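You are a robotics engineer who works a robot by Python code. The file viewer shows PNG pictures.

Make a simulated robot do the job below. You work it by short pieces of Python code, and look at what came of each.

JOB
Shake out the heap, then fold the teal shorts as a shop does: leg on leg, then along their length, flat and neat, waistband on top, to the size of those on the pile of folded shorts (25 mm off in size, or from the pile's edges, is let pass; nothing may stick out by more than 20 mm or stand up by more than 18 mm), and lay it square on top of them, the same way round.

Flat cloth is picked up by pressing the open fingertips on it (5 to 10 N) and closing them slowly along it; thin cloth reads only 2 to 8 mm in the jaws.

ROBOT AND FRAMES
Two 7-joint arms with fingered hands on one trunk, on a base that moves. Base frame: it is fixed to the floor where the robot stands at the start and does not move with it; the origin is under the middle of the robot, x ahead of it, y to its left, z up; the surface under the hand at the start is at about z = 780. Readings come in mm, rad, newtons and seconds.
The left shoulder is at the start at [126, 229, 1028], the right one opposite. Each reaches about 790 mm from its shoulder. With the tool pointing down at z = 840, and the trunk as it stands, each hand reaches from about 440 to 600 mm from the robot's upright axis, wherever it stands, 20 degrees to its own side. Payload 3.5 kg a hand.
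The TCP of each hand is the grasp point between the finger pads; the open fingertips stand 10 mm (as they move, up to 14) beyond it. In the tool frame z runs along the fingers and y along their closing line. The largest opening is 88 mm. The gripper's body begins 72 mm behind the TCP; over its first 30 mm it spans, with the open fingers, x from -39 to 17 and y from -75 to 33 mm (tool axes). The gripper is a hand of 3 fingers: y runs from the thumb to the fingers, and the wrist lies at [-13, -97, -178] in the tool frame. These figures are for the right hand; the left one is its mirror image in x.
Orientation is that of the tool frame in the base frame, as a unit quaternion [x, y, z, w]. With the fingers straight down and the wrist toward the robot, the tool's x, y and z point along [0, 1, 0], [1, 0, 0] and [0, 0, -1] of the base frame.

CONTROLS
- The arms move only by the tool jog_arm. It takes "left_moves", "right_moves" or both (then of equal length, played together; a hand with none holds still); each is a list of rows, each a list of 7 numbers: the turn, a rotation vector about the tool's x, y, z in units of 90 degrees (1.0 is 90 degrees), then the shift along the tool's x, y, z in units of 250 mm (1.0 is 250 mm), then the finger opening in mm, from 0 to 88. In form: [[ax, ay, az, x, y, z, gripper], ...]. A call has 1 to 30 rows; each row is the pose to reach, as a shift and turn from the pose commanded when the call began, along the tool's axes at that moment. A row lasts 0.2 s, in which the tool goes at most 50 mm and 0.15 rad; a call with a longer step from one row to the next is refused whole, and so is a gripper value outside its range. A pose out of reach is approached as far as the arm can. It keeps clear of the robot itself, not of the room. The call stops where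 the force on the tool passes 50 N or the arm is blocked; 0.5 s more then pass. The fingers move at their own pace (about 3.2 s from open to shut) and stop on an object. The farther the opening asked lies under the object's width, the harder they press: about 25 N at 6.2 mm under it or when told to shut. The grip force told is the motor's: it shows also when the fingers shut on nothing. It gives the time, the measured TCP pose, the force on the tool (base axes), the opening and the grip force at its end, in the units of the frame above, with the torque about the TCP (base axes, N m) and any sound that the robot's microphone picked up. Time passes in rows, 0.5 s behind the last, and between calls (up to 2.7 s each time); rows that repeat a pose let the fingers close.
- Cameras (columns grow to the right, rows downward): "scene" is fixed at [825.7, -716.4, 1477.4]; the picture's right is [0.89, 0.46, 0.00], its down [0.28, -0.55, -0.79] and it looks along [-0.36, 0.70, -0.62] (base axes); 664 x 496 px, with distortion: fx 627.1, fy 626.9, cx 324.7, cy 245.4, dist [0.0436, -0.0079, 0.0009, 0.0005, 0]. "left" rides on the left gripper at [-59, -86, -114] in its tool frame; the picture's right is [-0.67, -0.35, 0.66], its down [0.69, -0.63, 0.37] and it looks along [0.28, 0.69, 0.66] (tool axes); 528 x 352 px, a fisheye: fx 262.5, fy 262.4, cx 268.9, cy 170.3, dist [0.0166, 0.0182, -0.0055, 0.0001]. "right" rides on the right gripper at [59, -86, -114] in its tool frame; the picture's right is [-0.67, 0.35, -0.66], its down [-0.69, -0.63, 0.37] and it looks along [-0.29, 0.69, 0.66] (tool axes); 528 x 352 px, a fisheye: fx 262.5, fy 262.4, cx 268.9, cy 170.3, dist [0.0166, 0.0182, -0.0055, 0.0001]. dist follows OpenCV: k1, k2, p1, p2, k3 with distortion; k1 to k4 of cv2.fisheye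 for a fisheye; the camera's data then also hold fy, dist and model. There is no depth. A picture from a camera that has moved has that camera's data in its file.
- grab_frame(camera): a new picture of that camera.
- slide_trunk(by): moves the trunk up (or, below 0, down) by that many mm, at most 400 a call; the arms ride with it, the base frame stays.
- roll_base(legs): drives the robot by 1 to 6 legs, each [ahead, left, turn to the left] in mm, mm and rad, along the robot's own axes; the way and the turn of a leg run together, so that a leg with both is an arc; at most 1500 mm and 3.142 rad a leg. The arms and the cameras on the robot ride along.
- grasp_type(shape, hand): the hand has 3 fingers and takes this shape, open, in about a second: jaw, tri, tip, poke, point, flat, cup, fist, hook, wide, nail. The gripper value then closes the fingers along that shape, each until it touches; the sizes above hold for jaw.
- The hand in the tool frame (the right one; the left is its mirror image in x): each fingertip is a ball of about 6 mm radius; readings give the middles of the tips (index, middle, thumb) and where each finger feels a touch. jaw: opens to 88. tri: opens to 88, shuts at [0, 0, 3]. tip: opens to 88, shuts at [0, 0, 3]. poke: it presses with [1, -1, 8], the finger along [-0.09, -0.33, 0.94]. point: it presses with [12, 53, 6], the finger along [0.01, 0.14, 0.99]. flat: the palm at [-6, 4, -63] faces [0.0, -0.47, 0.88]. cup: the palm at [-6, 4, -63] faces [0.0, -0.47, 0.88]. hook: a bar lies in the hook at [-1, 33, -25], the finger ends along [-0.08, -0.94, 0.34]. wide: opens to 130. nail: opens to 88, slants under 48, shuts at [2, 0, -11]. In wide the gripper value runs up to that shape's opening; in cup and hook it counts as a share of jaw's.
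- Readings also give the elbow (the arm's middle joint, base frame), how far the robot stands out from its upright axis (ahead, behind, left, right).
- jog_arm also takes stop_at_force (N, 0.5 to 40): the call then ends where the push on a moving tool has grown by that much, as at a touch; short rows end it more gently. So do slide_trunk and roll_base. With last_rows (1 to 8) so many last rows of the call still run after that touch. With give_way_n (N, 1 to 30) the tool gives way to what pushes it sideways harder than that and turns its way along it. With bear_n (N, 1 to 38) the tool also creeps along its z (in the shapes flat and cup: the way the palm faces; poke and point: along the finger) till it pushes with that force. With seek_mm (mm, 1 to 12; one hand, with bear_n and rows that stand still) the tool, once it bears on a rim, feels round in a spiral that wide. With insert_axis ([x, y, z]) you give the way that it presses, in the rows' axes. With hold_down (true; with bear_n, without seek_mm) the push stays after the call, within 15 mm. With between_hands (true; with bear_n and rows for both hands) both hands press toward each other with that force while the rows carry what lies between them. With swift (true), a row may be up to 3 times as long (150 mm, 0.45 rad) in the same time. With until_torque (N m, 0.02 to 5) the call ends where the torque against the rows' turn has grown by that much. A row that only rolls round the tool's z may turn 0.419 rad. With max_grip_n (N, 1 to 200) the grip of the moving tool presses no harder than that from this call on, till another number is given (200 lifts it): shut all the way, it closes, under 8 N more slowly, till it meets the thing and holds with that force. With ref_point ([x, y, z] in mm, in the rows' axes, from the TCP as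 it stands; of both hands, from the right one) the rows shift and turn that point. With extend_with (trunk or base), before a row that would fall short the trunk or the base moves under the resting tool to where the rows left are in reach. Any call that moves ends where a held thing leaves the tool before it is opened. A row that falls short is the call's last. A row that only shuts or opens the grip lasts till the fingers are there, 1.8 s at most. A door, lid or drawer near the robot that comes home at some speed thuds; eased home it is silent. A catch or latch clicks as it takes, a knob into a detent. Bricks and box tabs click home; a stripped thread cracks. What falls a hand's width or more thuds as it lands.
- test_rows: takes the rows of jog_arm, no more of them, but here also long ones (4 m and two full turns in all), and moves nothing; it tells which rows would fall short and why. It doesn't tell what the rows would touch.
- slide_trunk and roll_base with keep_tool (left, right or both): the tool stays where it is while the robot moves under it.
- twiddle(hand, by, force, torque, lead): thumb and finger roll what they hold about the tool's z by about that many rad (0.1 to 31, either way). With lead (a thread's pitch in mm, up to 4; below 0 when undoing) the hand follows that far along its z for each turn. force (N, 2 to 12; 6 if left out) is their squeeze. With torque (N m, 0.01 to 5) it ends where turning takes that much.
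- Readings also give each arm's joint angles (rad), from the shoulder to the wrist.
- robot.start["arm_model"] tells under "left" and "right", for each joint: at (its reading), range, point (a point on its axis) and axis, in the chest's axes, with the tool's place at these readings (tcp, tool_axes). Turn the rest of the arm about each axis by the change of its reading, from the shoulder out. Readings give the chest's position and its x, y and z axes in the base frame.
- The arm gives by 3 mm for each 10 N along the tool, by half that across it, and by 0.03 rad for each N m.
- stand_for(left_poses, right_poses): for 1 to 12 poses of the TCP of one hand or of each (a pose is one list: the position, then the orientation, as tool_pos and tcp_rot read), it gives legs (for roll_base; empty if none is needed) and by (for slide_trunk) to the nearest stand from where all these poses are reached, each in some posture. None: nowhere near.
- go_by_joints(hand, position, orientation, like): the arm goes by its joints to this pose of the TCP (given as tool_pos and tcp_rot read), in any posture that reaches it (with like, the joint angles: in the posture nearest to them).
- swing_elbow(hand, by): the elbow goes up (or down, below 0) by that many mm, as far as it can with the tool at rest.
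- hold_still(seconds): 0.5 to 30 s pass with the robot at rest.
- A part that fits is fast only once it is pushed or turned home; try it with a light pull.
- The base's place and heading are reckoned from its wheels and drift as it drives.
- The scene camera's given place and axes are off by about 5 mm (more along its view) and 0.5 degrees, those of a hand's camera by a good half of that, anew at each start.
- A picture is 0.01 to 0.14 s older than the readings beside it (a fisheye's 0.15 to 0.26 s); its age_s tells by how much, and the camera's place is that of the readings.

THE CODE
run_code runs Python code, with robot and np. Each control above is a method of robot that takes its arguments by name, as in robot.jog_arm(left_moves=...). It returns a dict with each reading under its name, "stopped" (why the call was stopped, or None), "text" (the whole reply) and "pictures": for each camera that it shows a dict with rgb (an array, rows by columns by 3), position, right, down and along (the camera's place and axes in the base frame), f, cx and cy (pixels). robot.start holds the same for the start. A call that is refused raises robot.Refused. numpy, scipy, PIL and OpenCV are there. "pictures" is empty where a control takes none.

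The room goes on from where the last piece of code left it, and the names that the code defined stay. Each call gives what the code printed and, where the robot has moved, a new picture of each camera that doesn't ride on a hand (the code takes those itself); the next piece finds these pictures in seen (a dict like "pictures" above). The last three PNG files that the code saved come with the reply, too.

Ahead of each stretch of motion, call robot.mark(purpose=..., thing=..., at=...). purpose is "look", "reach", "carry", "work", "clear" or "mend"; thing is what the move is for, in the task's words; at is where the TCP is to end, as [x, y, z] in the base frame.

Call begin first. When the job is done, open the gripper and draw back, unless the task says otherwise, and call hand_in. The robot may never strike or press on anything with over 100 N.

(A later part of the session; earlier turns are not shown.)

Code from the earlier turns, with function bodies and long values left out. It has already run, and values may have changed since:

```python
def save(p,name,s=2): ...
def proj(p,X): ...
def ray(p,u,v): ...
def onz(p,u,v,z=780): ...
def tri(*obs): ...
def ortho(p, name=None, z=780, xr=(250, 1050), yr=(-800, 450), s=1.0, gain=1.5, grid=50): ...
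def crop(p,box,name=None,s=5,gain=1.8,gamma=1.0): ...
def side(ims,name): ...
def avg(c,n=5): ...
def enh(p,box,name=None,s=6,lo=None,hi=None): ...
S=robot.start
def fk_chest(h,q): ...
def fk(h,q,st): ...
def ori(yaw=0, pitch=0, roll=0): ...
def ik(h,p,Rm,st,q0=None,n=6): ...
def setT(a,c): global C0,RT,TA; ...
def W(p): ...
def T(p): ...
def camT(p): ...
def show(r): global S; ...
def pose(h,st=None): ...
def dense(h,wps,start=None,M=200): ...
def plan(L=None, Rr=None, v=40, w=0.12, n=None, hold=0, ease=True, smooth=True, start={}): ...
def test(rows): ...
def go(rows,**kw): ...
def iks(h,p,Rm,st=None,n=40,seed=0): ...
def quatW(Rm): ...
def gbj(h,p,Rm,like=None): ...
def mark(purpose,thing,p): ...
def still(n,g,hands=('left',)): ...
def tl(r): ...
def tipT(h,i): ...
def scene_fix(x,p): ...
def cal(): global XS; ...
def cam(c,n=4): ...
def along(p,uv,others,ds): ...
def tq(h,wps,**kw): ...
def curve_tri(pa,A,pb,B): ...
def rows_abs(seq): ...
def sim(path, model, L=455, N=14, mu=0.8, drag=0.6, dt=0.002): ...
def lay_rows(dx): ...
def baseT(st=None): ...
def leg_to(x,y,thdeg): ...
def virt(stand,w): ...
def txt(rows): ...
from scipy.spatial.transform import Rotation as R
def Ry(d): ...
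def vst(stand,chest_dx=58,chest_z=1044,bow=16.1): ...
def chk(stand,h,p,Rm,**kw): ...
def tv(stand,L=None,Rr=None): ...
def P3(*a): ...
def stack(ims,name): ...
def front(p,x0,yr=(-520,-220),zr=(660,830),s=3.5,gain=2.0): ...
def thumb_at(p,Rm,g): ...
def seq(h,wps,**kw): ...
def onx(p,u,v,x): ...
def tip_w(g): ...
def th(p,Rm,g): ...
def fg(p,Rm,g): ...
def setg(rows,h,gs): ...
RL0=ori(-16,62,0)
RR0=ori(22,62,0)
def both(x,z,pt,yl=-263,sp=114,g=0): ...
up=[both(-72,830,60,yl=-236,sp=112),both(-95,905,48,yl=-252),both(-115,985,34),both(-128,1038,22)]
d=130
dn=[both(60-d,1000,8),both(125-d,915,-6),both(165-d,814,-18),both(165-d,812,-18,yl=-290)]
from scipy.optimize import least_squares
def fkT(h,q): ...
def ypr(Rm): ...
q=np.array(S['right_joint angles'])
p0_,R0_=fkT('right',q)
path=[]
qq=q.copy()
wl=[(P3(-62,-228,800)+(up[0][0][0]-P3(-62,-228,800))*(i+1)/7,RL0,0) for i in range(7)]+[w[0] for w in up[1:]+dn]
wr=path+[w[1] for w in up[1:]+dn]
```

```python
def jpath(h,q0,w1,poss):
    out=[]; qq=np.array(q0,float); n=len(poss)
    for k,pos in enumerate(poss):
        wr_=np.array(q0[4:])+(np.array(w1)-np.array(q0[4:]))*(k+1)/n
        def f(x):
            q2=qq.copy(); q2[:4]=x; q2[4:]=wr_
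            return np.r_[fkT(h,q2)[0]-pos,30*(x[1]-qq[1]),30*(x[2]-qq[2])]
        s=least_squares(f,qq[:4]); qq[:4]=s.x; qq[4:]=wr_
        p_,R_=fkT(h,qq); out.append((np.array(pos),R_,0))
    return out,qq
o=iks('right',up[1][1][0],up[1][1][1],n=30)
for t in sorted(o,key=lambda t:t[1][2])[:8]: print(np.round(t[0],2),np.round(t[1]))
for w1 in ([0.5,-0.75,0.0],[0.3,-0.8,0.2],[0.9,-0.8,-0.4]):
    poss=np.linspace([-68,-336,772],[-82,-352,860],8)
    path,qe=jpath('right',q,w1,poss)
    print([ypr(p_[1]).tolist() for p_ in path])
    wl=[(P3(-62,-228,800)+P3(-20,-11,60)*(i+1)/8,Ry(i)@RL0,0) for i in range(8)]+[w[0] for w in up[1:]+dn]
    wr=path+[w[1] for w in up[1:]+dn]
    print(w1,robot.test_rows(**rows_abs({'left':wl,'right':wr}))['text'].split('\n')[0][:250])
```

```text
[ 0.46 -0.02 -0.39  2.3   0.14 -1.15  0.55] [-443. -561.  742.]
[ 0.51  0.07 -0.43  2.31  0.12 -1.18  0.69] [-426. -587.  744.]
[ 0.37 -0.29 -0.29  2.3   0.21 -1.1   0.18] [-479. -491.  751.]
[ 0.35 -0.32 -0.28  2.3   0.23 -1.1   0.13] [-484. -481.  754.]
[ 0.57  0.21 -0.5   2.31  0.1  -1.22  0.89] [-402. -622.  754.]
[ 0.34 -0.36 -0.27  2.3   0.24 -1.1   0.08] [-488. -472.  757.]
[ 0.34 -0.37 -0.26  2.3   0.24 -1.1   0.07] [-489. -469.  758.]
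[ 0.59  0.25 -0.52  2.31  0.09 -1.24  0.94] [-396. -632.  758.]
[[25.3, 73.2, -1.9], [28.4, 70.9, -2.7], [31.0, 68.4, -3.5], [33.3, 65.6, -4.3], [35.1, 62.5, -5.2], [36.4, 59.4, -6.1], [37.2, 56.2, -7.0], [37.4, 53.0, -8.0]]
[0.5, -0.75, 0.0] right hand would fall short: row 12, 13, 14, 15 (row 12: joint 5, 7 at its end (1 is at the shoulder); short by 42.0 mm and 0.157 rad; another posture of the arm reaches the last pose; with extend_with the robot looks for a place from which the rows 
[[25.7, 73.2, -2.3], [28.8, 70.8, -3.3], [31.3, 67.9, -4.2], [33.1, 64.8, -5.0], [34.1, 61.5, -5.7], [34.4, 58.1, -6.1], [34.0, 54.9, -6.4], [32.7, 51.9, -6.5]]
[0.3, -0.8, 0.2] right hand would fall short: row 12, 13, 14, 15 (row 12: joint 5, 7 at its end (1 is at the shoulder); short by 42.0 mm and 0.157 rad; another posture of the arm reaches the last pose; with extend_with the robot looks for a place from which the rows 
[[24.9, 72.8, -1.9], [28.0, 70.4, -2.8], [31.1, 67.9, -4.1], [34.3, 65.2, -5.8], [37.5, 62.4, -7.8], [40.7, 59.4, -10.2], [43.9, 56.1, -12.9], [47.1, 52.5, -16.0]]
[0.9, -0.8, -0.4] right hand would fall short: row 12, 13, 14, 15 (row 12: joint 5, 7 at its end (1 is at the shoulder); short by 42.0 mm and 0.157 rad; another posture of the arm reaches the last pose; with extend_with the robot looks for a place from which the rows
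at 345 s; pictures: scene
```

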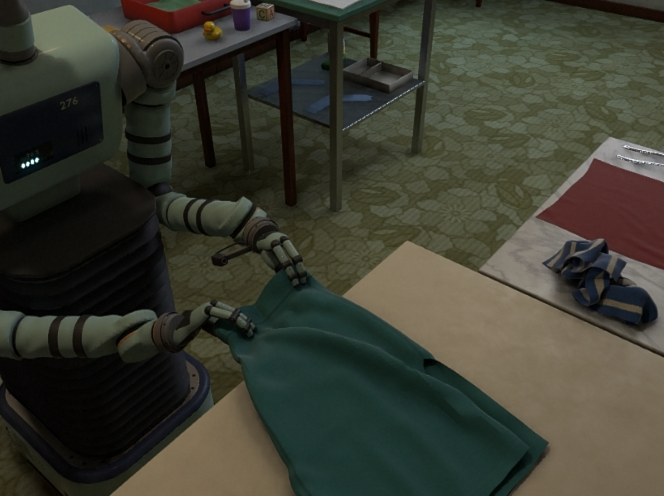

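```python
mark('work','teal shorts: fold along their length, waistband over the legs',[165,-320,814])
u=np.array([0.06,0.17,0.3,0.44,0.58,0.72,0.86,1.0])
possR=np.stack([np.interp(u,[0,0.4,1],[-68.6,-73,-84]),np.interp(u,[0,0.4,1],[-335,-343,-356]),np.interp(u,[0,0.4,1],[765,812,865])],1)
possL=np.stack([np.interp(u,[0,0.4,1],[-62,-70,-84]),np.interp(u,[0,0.4,1],[-228,-232,-243]),np.interp(u,[0,0.4,1],[800,818,865])],1)
path,qe=jpath('right',q,[0.3,-0.8,0.2],possR)
wl=[(p_,Ry(10*t_)@RL0,0) for p_,t_ in zip(possL,u)]
rows=rows_abs({'left':wl,'right':path}); t=test(rows)['text']
if 'short' not in t:
    r=go(rows)
    ps=cam('scene',3)
    print(robot.test_rows(**rows_abs({'left':[w[0] for w in up[1:]+dn],'right':[w[1] for w in up[1:]+dn]}))['text'].split('\n')[0][:250])
    ortho(ps,'o.png',z=795,xr=(-150,480),yr=(-600,-150),s=1.5,gain=2.4)
```

```text
8 rows: every row is in reach
left fingertips at the last pose, as now bent (base frame): [[406.0, -88.0, 869.0], [411.0, -75.0, 868.0], [398.0, -80.0, 858.0]]
right fingertips at the last pose, as now bent (base frame): [[383.0, -182.0, 870.0], [389.0, -195.0, 872.0], [375.0, -191.0, 861.0]]
t 348.3 stopped None base [-143.1, -71.2, -0.21] trunk [-129.0, 325.0] chest [-560. -353. 1043.] [ 0.94 -0.2  -0.28]
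left [ -83.3 -243.   865.3] F [0.2, -2.8, -1.4] open 1.1 grip 25.5 q [ 0.3   0.21 -0.26  2.33  0.12 -0.86  0.55] elb [-484.  -63.  736.]
right [ -83.5 -356.   864.9] F [2.1, 1.5, -1.0] open 4.7 grip 24.9 q [ 0.35 -0.12 -0.26  2.18  0.5  -0.87 -0.19] elb [-477. -541.  737.]
every row is in reach
at 348 s; pictures: scene, o.png
```

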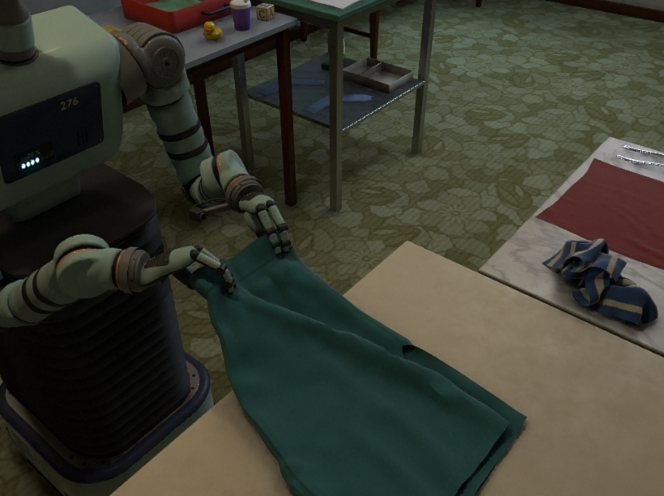

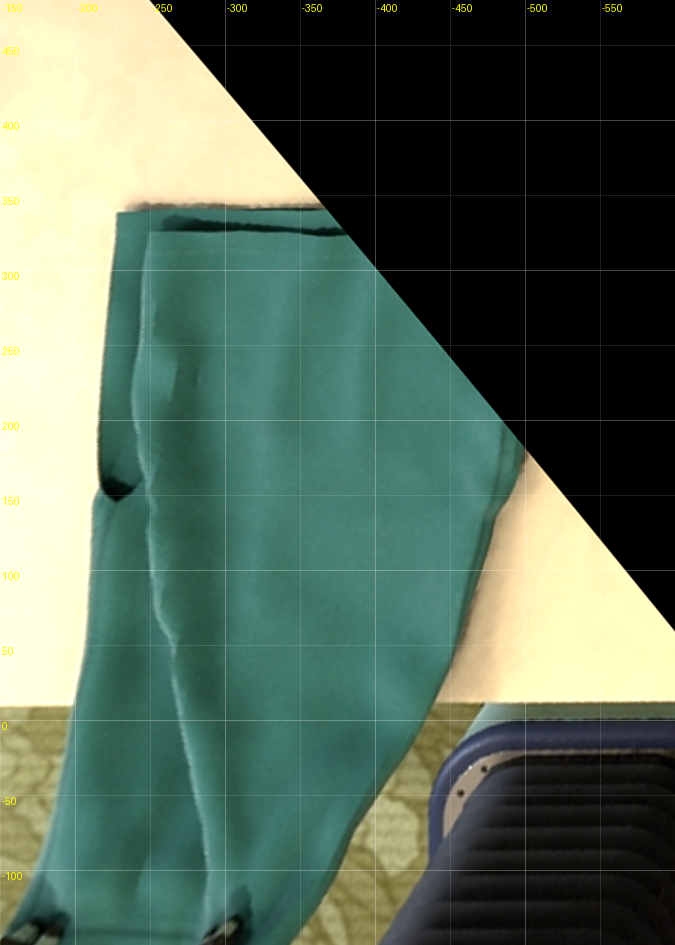

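```python
def B(x,z,pt,yl=-244,sp=113,g=0): return both(x,z,pt,yl=yl,sp=sp,g=g)
w=[B(-102,925,43),B(-118,990,32),B(-128,1030,24)]
rows=plan(L=[a for a,b in w],Rr=[b for a,b in w],v=20,w=0.08); t=test(rows)['text']
if 'short' not in t:
    r=go(rows)
ps=cam('scene',4); pl=cam('left',4); pr=cam('right',4)
ortho(ps,'o.png',z=790,xr=(-150,330),yr=(-600,-130),s=1.7,gain=2.4)
side([crop(pl,(0,0,528,352),s=1.6,gain=1.8),crop(pr,(0,0,528,352),s=1.6,gain=1.8)],'h.png')
enh(ps,(130,100,500,496),'e.png',s=2.6,lo=0,hi=110)
```

```text
12 rows: left hand would fall short: row 7, 8, 11, 12 (row 7: the arm would meet the robot's body; short by 12.0 mm and 0.035 rad; another posture of the arm reaches the last pose; with extend_with the robot looks for a place from which the rows are in reach)
left fingertips at the last pose, as now bent (base frame): [[362.0, -80.0, 1030.0], [368.0, -67.0, 1029.0], [352.0, -71.0, 1026.0]]
right fingertips at the last pose, as now bent (base frame): [[341.0, -175.0, 1032.0], [343.0, -189.0, 1029.0], [328.0, -179.0, 1027.0]]
at 348 s; pictures: scene, o.png, h.png, e.png
```

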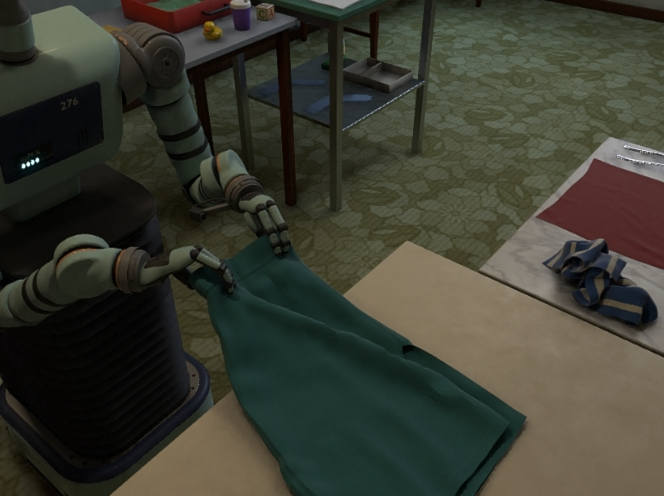

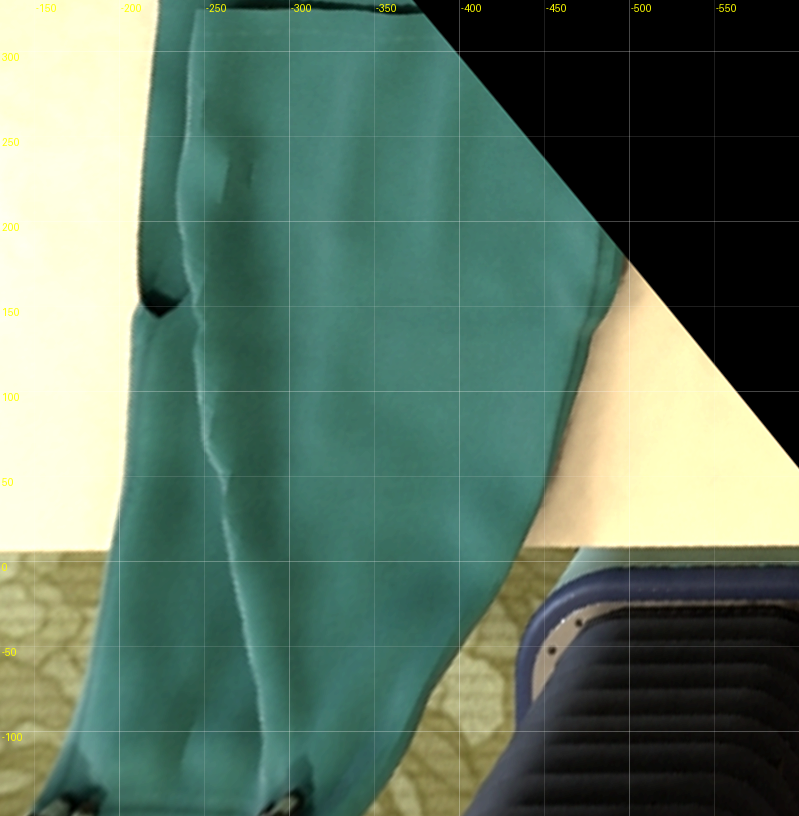

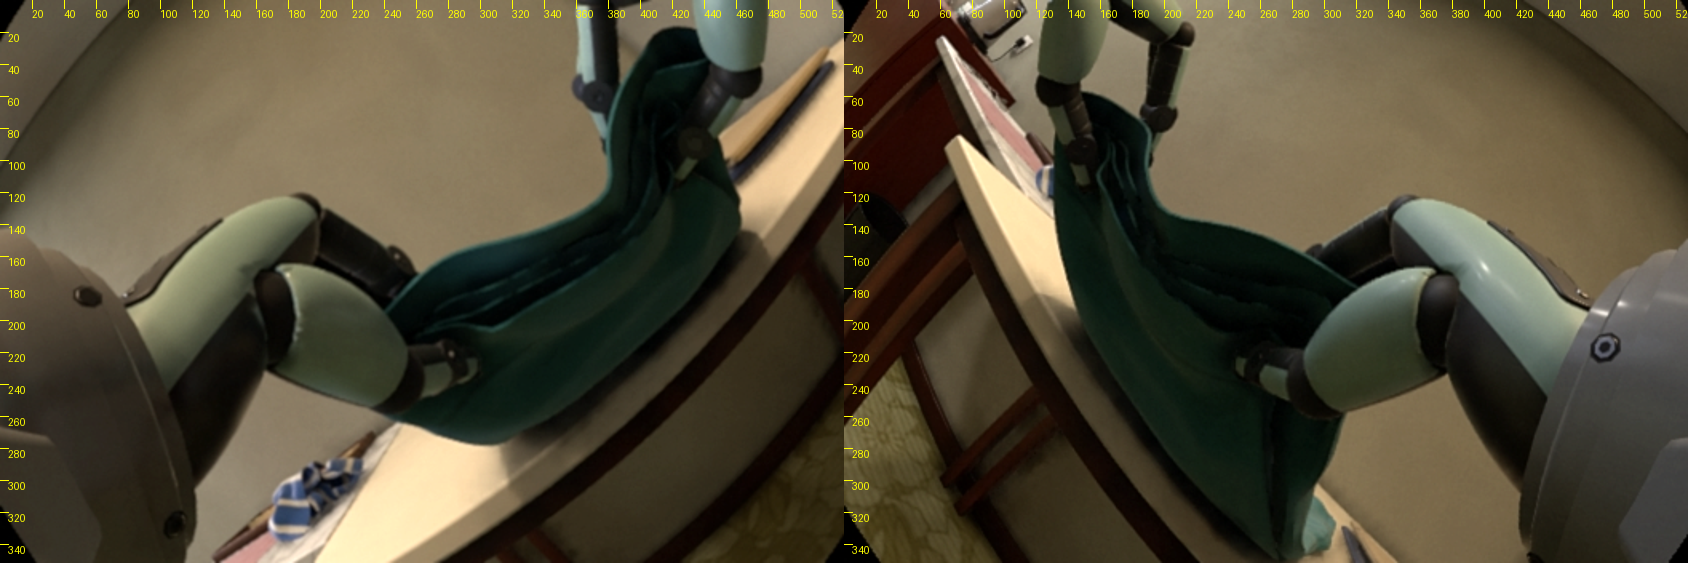

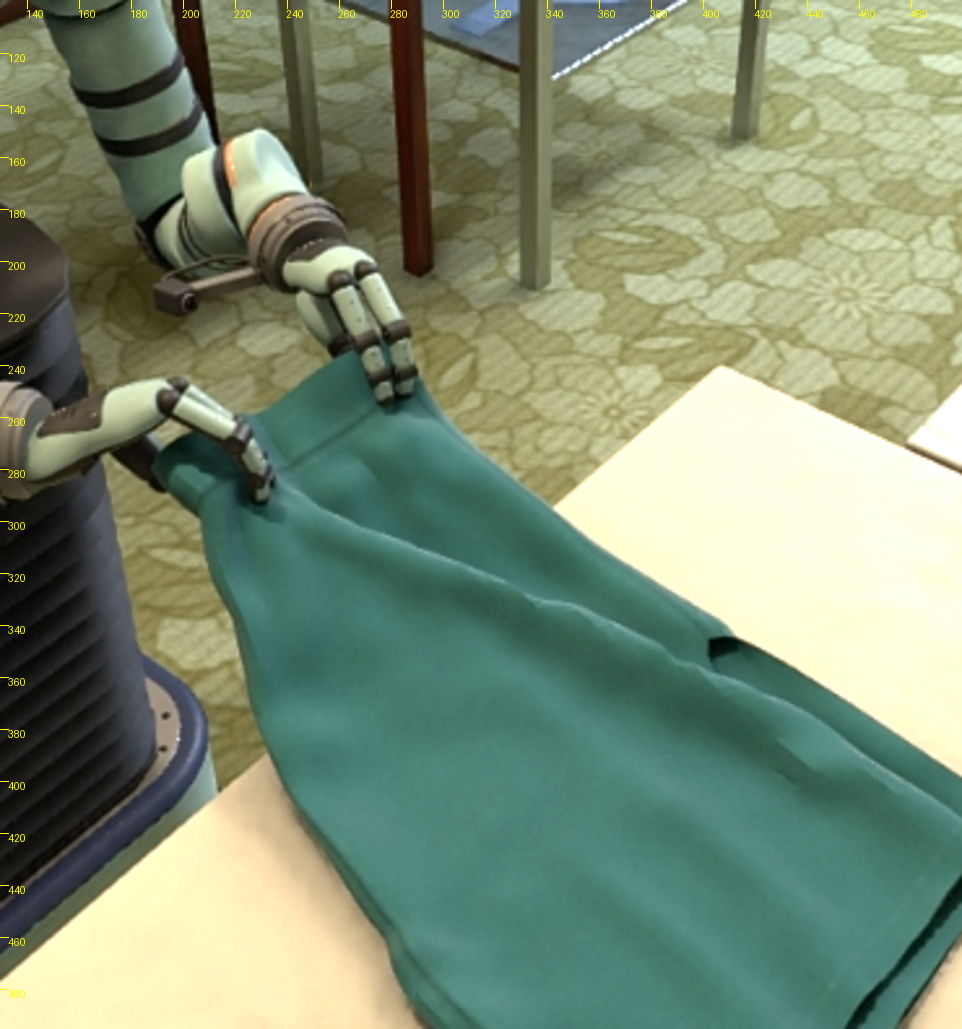

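```python
for w in ([B(-96,925,40),B(-104,995,24),B(-108,1052,12)],[B(-92,925,38),B(-95,995,22),B(-95,1060,10)],[B(-88,925,36),B(-86,995,20),B(-84,1070,8)]):
    rows=plan(L=[a for a,b in w],Rr=[b for a,b in w],v=20,w=0.08); t=test(rows)['text']
    if 'short' not in t:
        r=go(rows); break
ps=cam('scene',4); pl=cam('left',4); pr=cam('right',4)
ortho(ps,'o.png',z=790,xr=(-150,330),yr=(-600,-130),s=1.7,gain=2.4)
side([crop(pl,(0,0,528,352),s=1.6,gain=1.8),crop(pr,(0,0,528,352),s=1.6,gain=1.8)],'h.png')
enh(ps,(130,60,500,496),'e.png',s=2.4,lo=0,hi=110)
```

```text
14 rows: every row is in reach
left fingertips at the last pose, as now bent (base frame): [[382.0, -84.0, 1051.0], [387.0, -71.0, 1049.0], [370.0, -75.0, 1049.0]]
right fingertips at the last pose, as now bent (base frame): [[361.0, -179.0, 1053.0], [362.0, -193.0, 1049.0], [347.0, -183.0, 1050.0]]
t 353.7 stopped None base [-143.1, -71.1, -0.21] trunk [-129.0, 325.0] chest [-558. -353. 1043.] [ 0.94 -0.2  -0.28]
left [-107.9 -244.1 1051.9] F [0.2, 0.0, -1.3] open 0.0 grip 24.8 q [ 1.38  0.74 -0.22  2.22  1.96 -2.55  2.07] elb [-234.    8.  980.]
right [-109.9 -356.7 1051.7] F [-2.1, 1.8, -3.8] open 4.3 grip 25.0 q [ 1.57  0.67 -0.53  2.14  1.68 -2.22  2.07] elb [-210. -670. 1017.]
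at 354 s; pictures: scene, o.png, h.png, e.png
```

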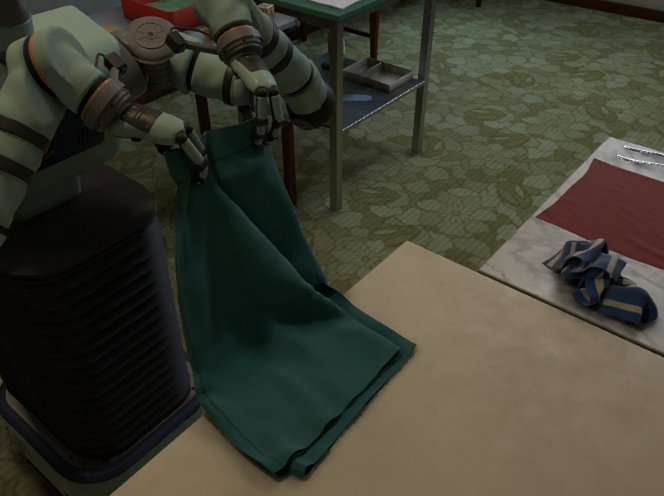

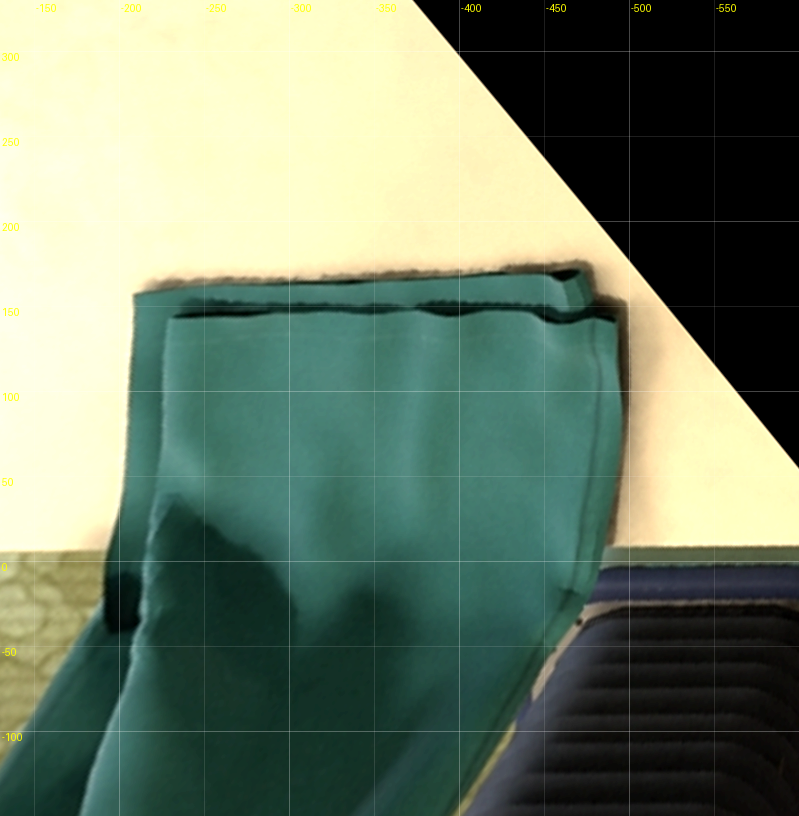

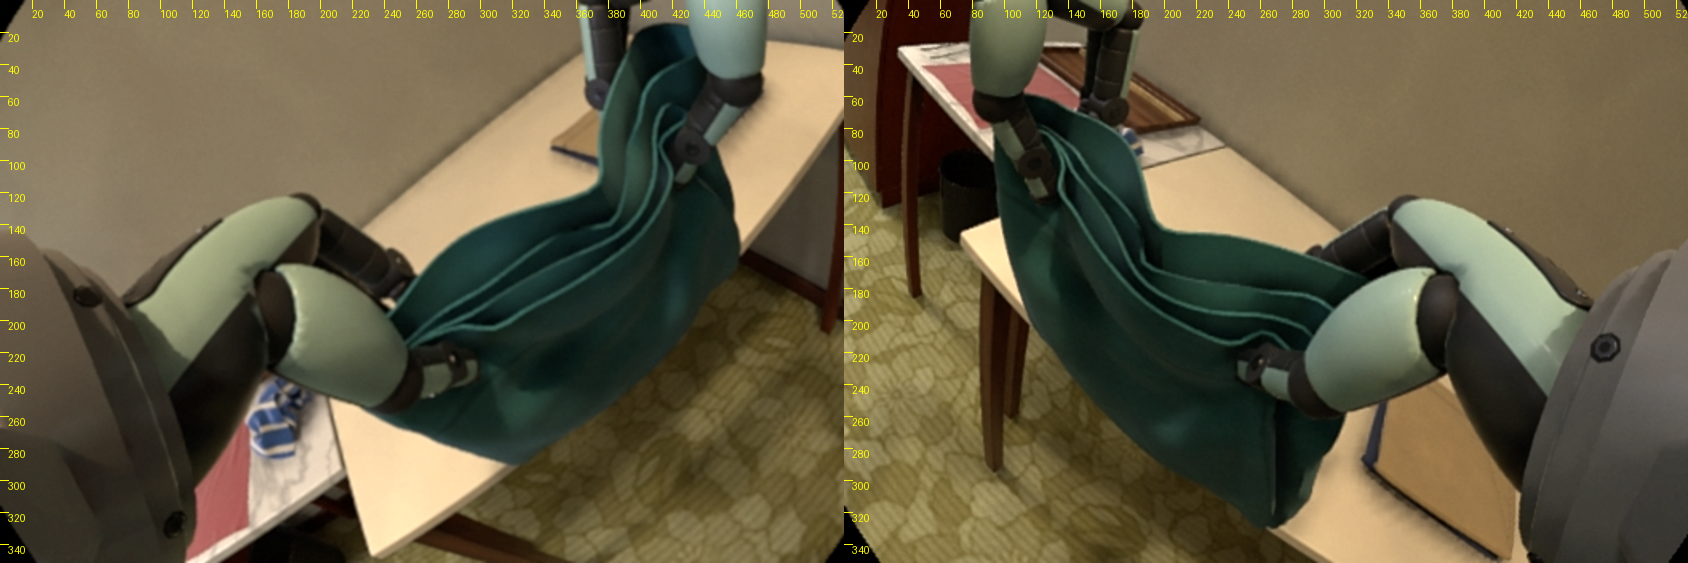

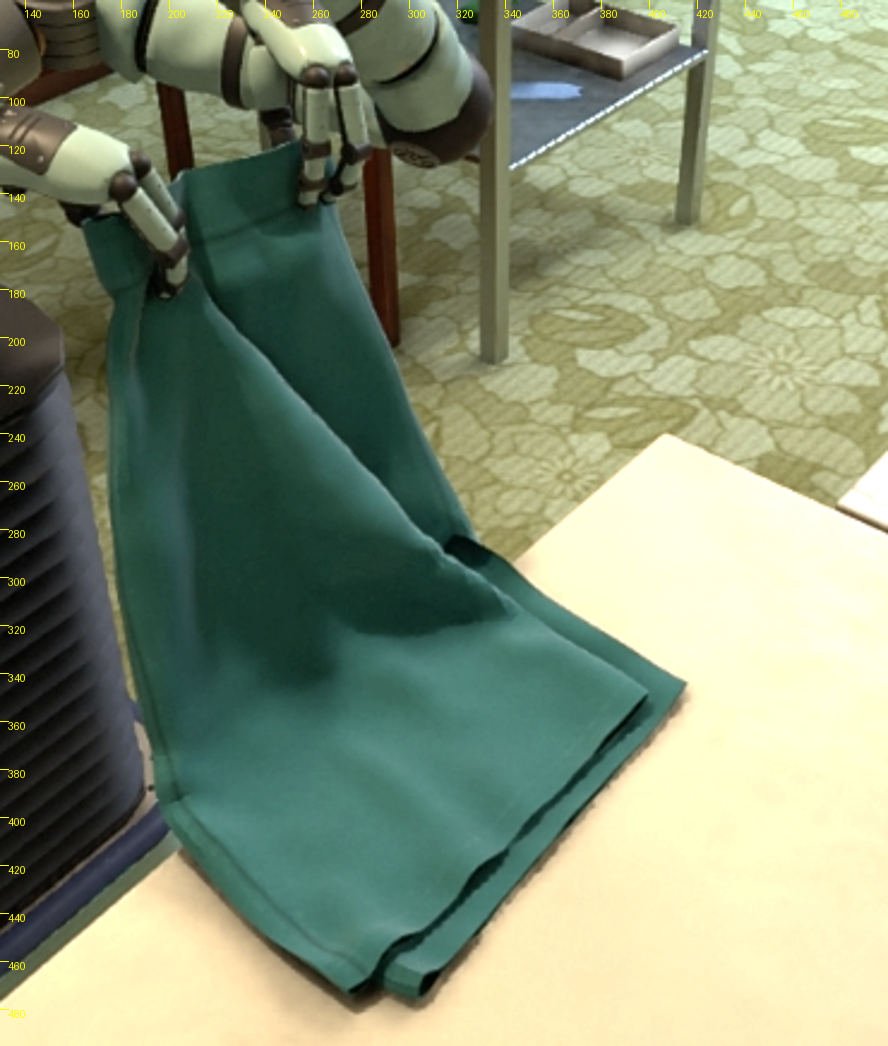

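```python
r=robot.roll_base(legs=[[130,0,0]],stop_at_force=15); show(r)
print(baseT())
ps=cam('scene',3)
enh(ps,(150,40,520,496),'e.png',s=2.2,lo=0,hi=110)
pL,_=pose('left'); yl=pL[1]
w=[B(70,1005,2,yl=-236),B(122,925,-9,yl=-226),B(152,855,-16,yl=-220),B(163,816,-19,yl=-218)]
rows=plan(L=[a for a,b in w],Rr=[b for a,b in w],v=22,w=0.08); t=test(rows)['text']
```

```text
t 357.0 stopped None base [-7.7, -104.3, -0.21] trunk [-129.0, 325.0] chest [-426. -353. 1043.] [ 0.94 -0.2  -0.28]
left [  24.  -244.7 1052. ] F [0.4, -0.5, -0.6] open 0.0 grip 25.3 q [ 1.38  0.74 -0.22  2.22  1.96 -2.55  2.08] elb [-102.    8.  980.]
right [  21.6 -357.7 1052.3] F [0.0, -0.4, -0.4] open 4.3 grip 25.4 q [ 1.57  0.67 -0.53  2.14  1.68 -2.22  2.07] elb [ -78. -671. 1018.]
(array([-479.22352911, -353.61022206]), np.float64(0.0011848394913138716))
15 rows: every row is in reach
left fingertips at the last pose, as now bent (base frame): [[652.0, -113.0, 813.0], [655.0, -96.0, 810.0], [640.0, -104.0, 817.0]]
right fingertips at the last pose, as now bent (base frame): [[632.0, -211.0, 813.0], [632.0, -224.0, 808.0], [619.0, -216.0, 817.0]]
at 357 s; pictures: scene, e.png
```

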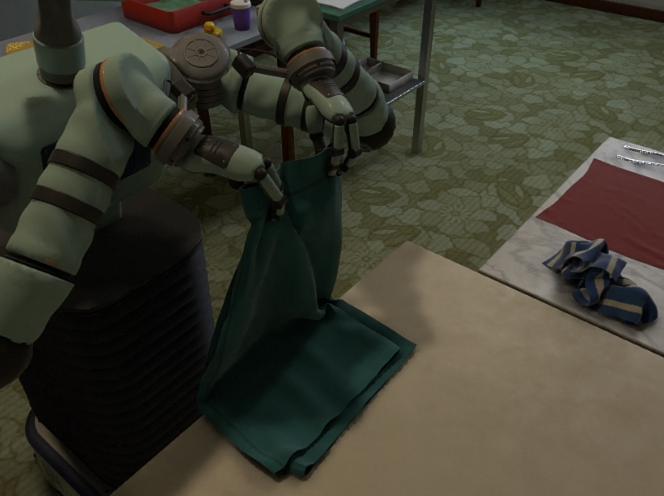

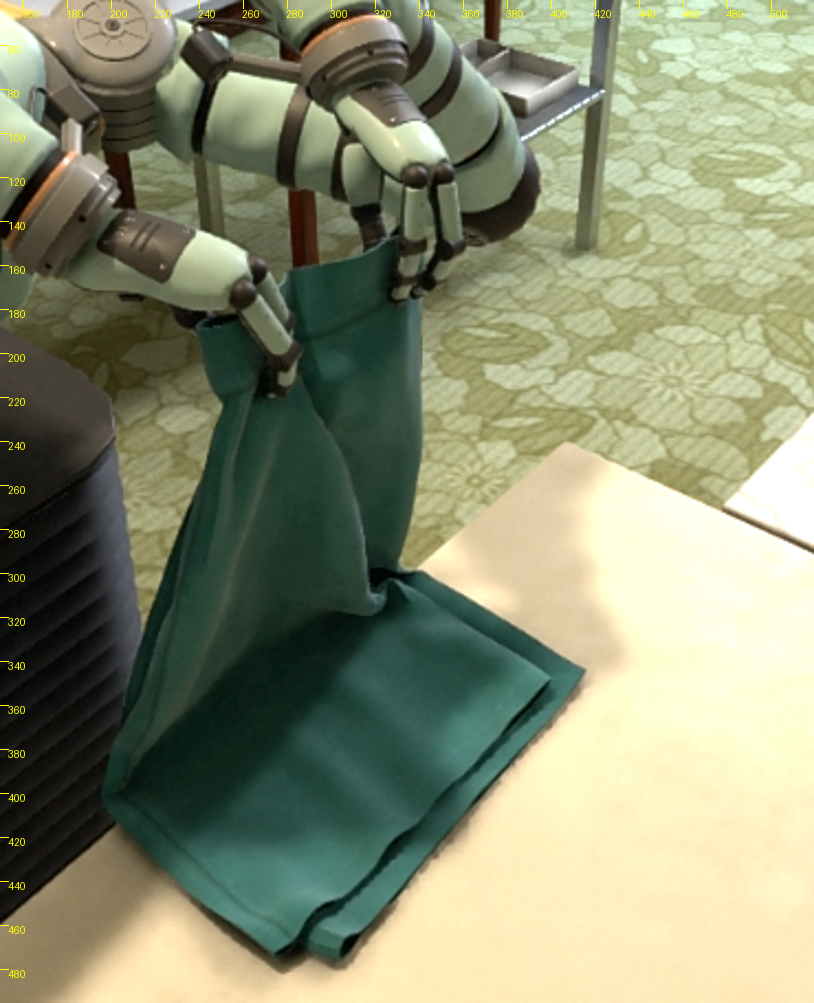

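```python
r=go(rows)
ps=cam('scene',4); pl=cam('left',4); pr=cam('right',4)
ortho(ps,'o.png',z=795,xr=(-150,330),yr=(-600,-130),s=1.7,gain=2.4)
side([crop(pl,(0,0,528,352),s=1.6,gain=1.8),crop(pr,(0,0,528,352),s=1.6,gain=1.8)],'h.png')
enh(ps,(150,220,520,496),'e.png',s=3.2,lo=0,hi=110)
```

```text
t 360.5 stopped None base [-7.9, -104.2, -0.21] trunk [-129.0, 325.0] chest [-426. -353. 1043.] [ 0.94 -0.2  -0.28]
left [ 162.8 -217.9  816.3] F [0.4, -0.4, 0.1] open 0.0 grip 25.0 q [ 1.17  0.44 -0.2   1.31  1.43 -2.06  1.16] elb [-117.  -55.  889.]
right [ 162.9 -330.4  816.3] F [-0.5, -0.6, 0.5] open 4.3 grip 25.4 q [ 1.37  0.31 -0.52  1.12  1.39 -1.71  1.26] elb [ -91. -587.  924.]
at 360 s; pictures: scene, o.png, h.png, e.png
```

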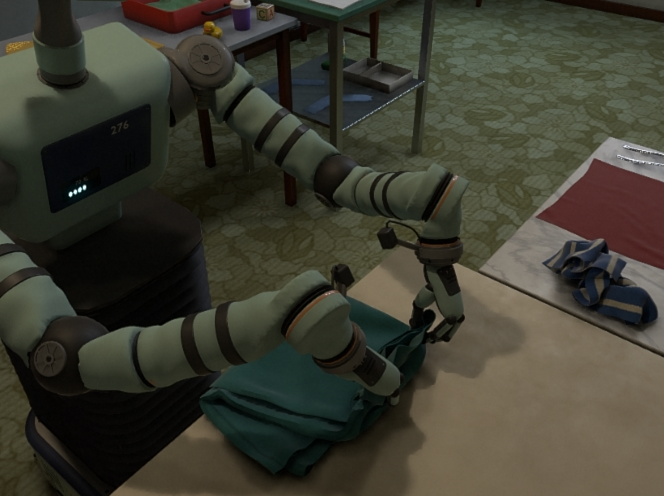

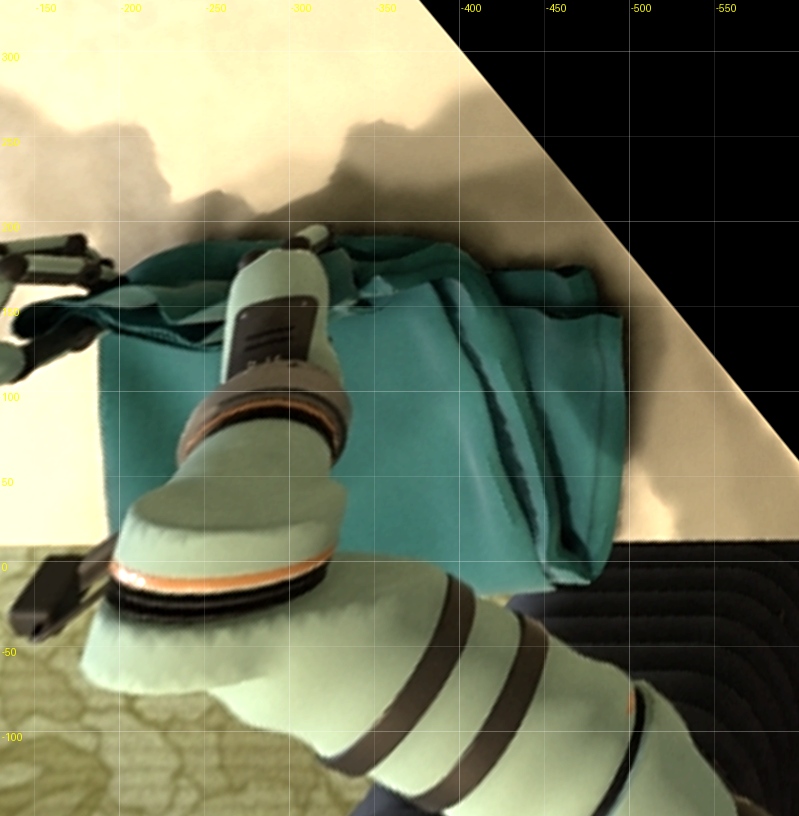

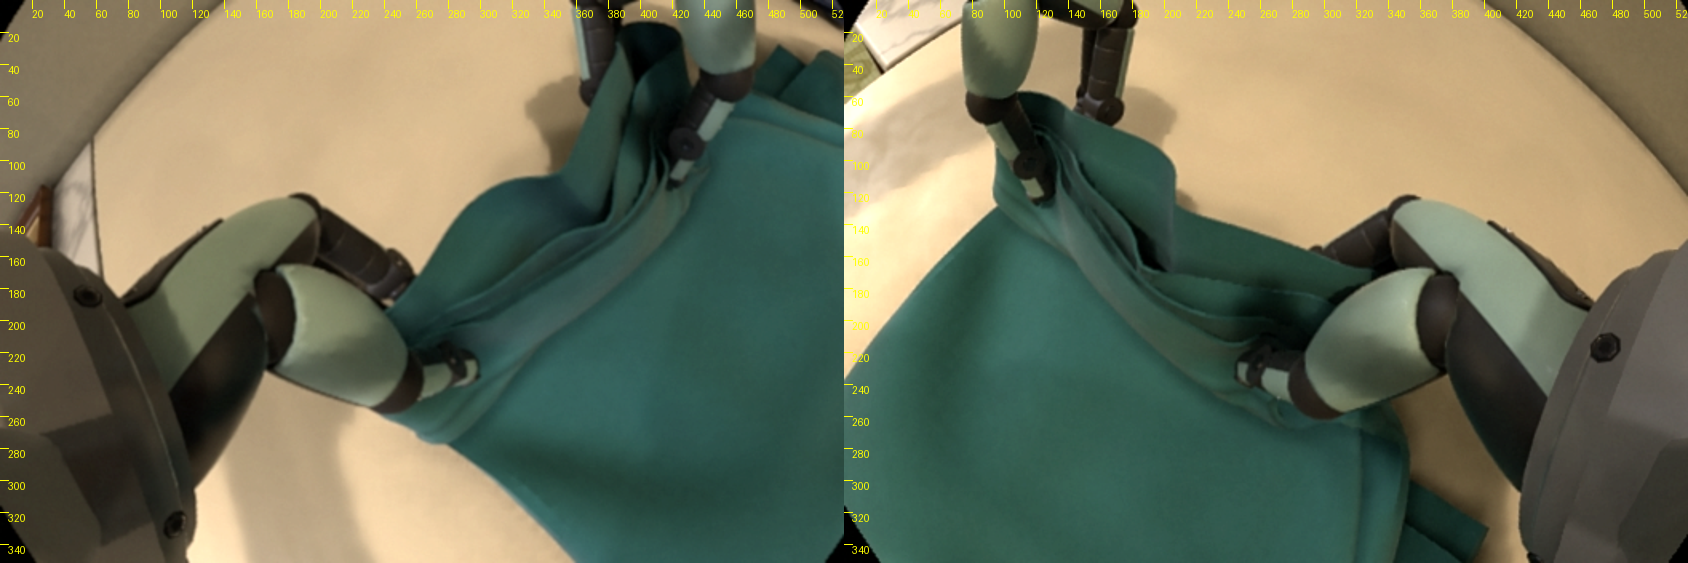

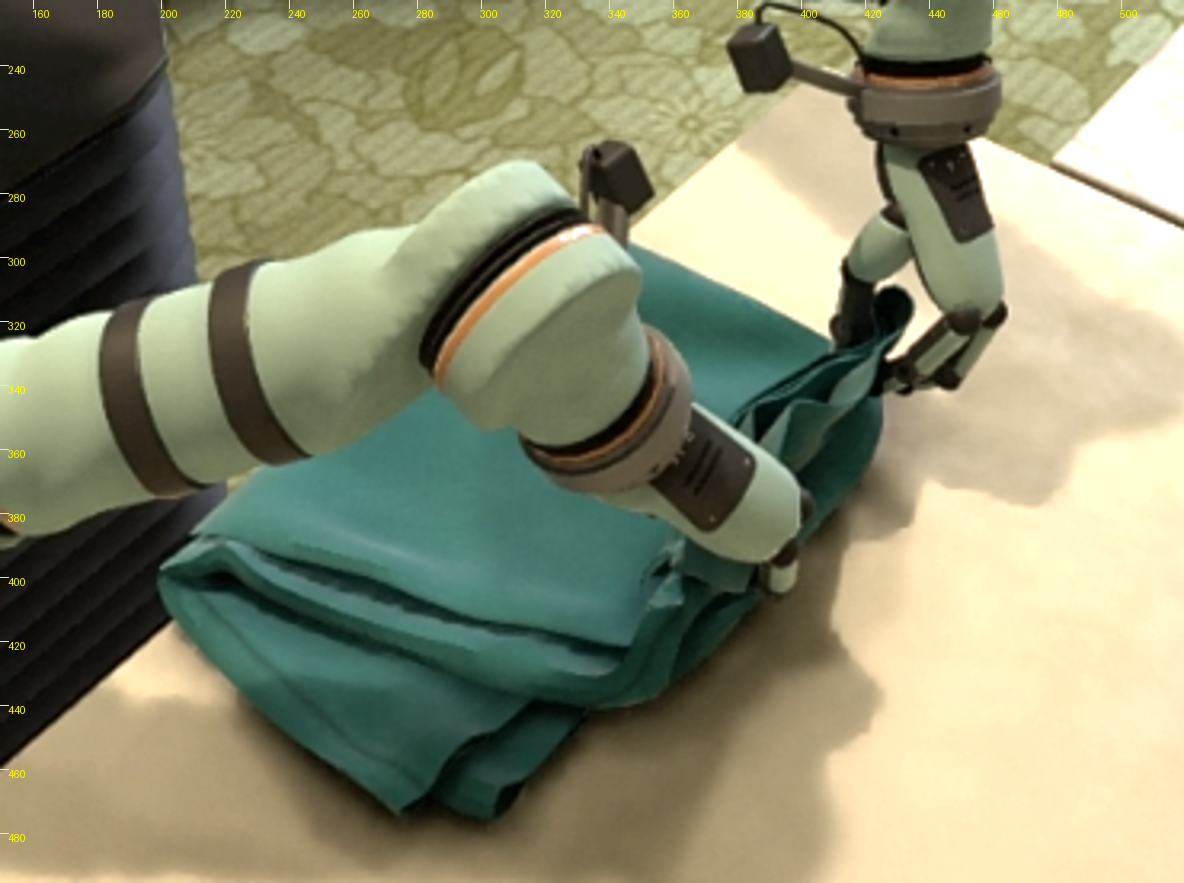

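```python
w=[B(191,812,-19,yl=-218)]
rows=plan(L=[a for a,b in w],Rr=[b for a,b in w],v=8,w=0.08); t=test(rows)['text']
if 'short' not in t: r=go(rows)
ps=cam('scene',4); pl=cam('left',4); pr=cam('right',4)
ortho(ps,'o.png',z=795,xr=(-150,330),yr=(-600,-130),s=1.7,gain=2.4)
side([crop(pl,(0,0,528,352),s=1.6,gain=1.8),crop(pr,(0,0,528,352),s=1.6,gain=1.8)],'h.png')
enh(ps,(150,220,520,496),'e.png',s=3.2,lo=0,hi=110)
```

```text
6 rows: every row is in reach
left fingertips at the last pose, as now bent (base frame): [[679.0, -119.0, 809.0], [682.0, -102.0, 806.0], [668.0, -111.0, 813.0]]
right fingertips at the last pose, as now bent (base frame): [[658.0, -218.0, 809.0], [659.0, -231.0, 804.0], [645.0, -223.0, 812.0]]
t 362.1 stopped None base [-7.9, -104.2, -0.21] trunk [-129.0, 325.0] chest [-426. -353. 1043.] [ 0.94 -0.2  -0.28]
left [ 191.1 -218.1  811.3] F [0.1, 1.2, 0.5] open 0.0 grip 24.9 q [ 1.25  0.42 -0.2   1.13  1.35 -1.95  1.04] elb [-104.  -68.  908.]
right [ 191.7 -331.7  811.4] F [0.3, 0.8, 0.6] open 4.3 grip 25.3 q [ 1.44  0.27 -0.51  0.92  1.35 -1.61  1.12] elb [ -85. -569.  942.]
at 362 s; pictures: scene, o.png, h.png, e.png
```

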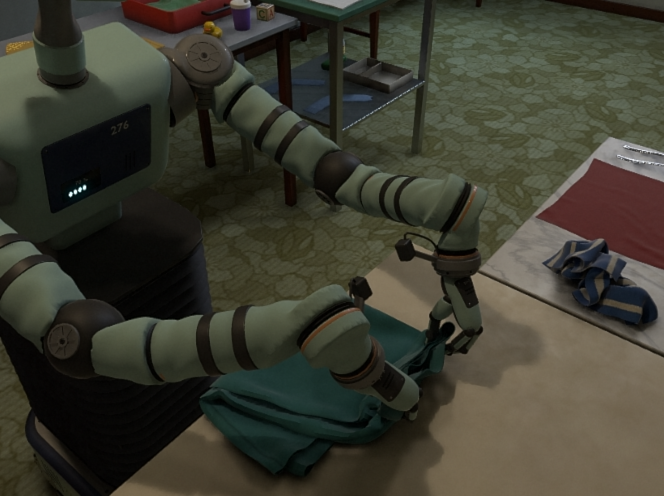

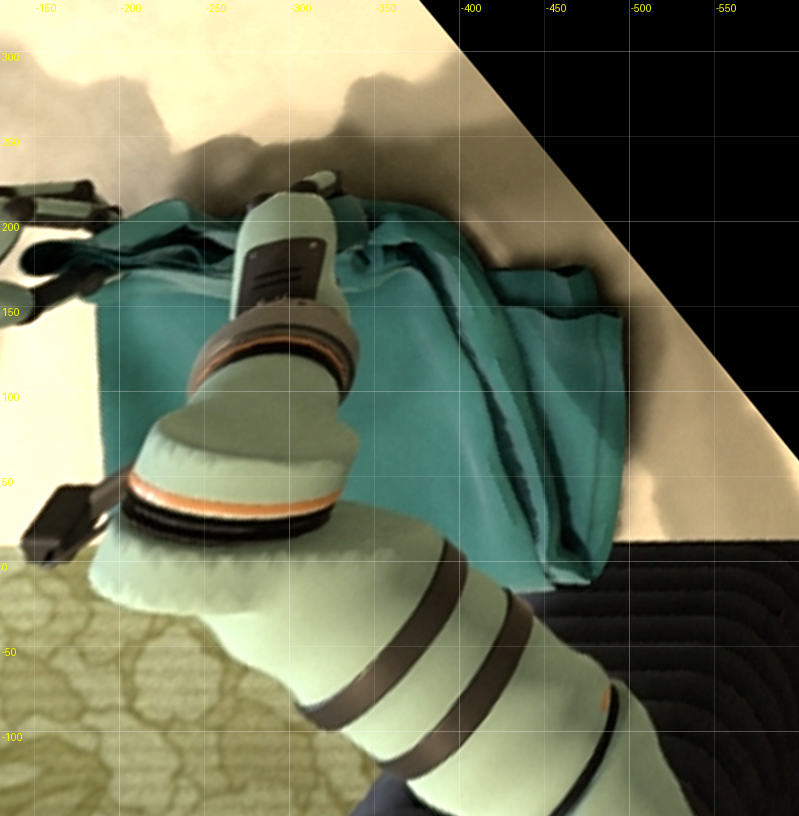

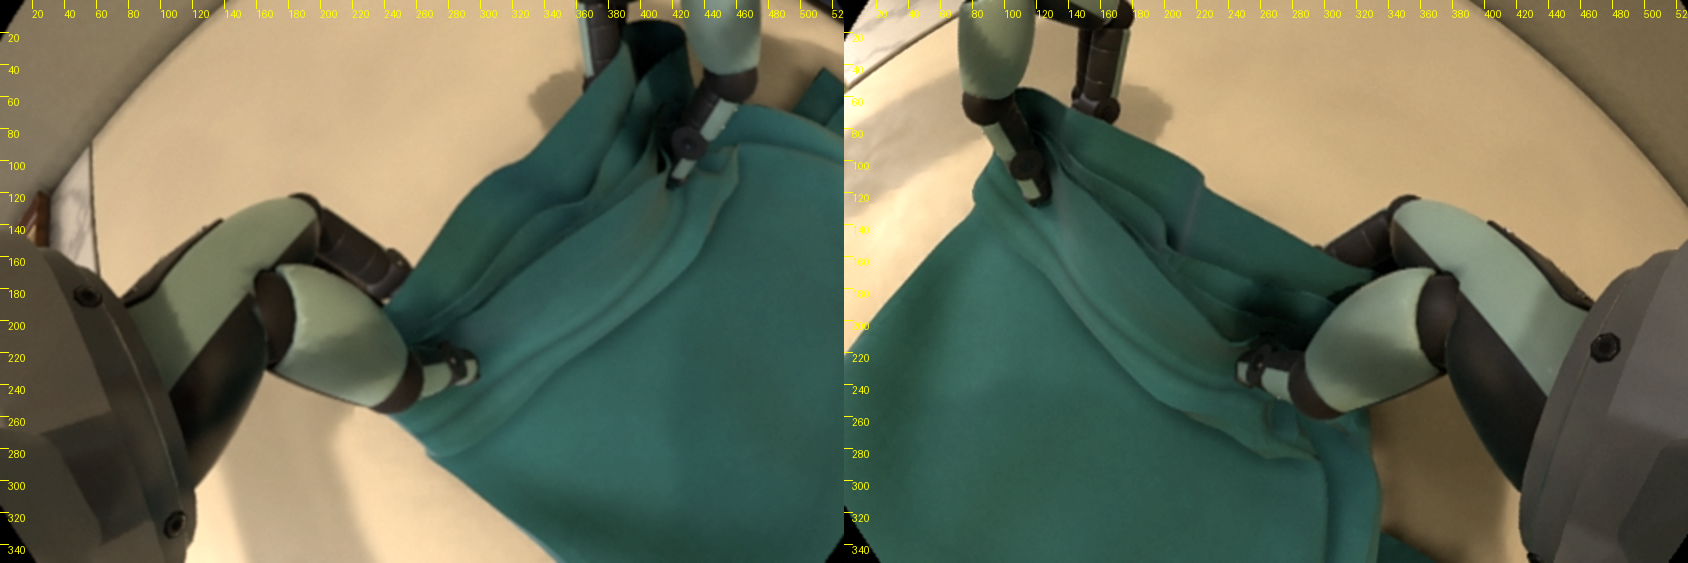

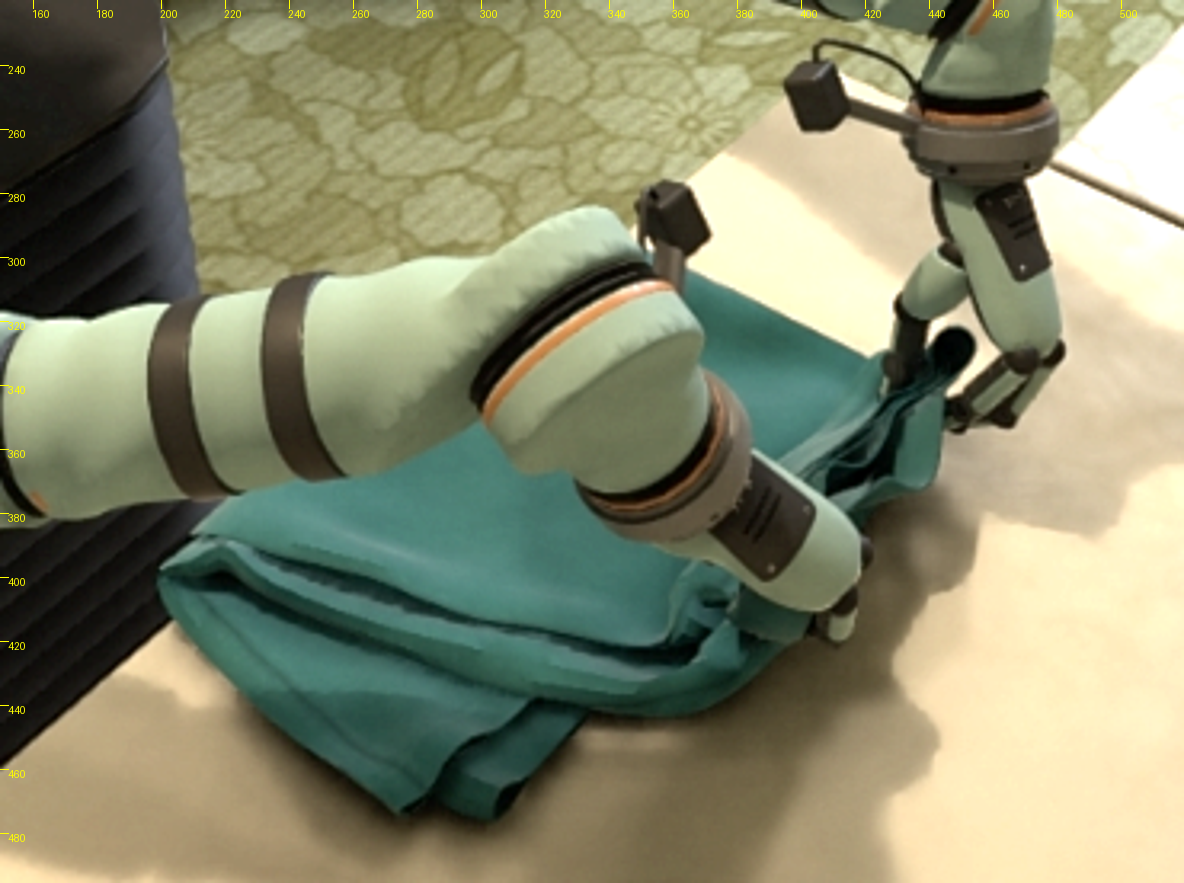

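```python
Y=-217
w1=[B(165,890,-19,yl=Y),B(105,985,-17,yl=Y-2),B(35,1040,-15,yl=Y-4),B(-25,1035,-14,yl=Y-4),B(-42,992,-14,yl=Y-4)]
w2=[B(-30,972,-14,yl=Y-4),B(30,922,-16,yl=Y-2),B(100,864,-18,yl=Y),B(150,826,-19,yl=Y),B(166,813,-19,yl=Y)]
rows=plan(L=[a for a,b in w1+w2],Rr=[b for a,b in w1+w2],v=34,w=0.08); print(len(rows['left_moves'])); t=test(rows)['text']
```

```text
22
22 rows: every row is in reach
left fingertips at the last pose, as now bent (base frame): [[654.0, -112.0, 811.0], [658.0, -96.0, 807.0], [644.0, -104.0, 814.0]]
right fingertips at the last pose, as now bent (base frame): [[634.0, -211.0, 811.0], [634.0, -224.0, 806.0], [621.0, -217.0, 813.0]]
at 362 s; pictures: scene
```

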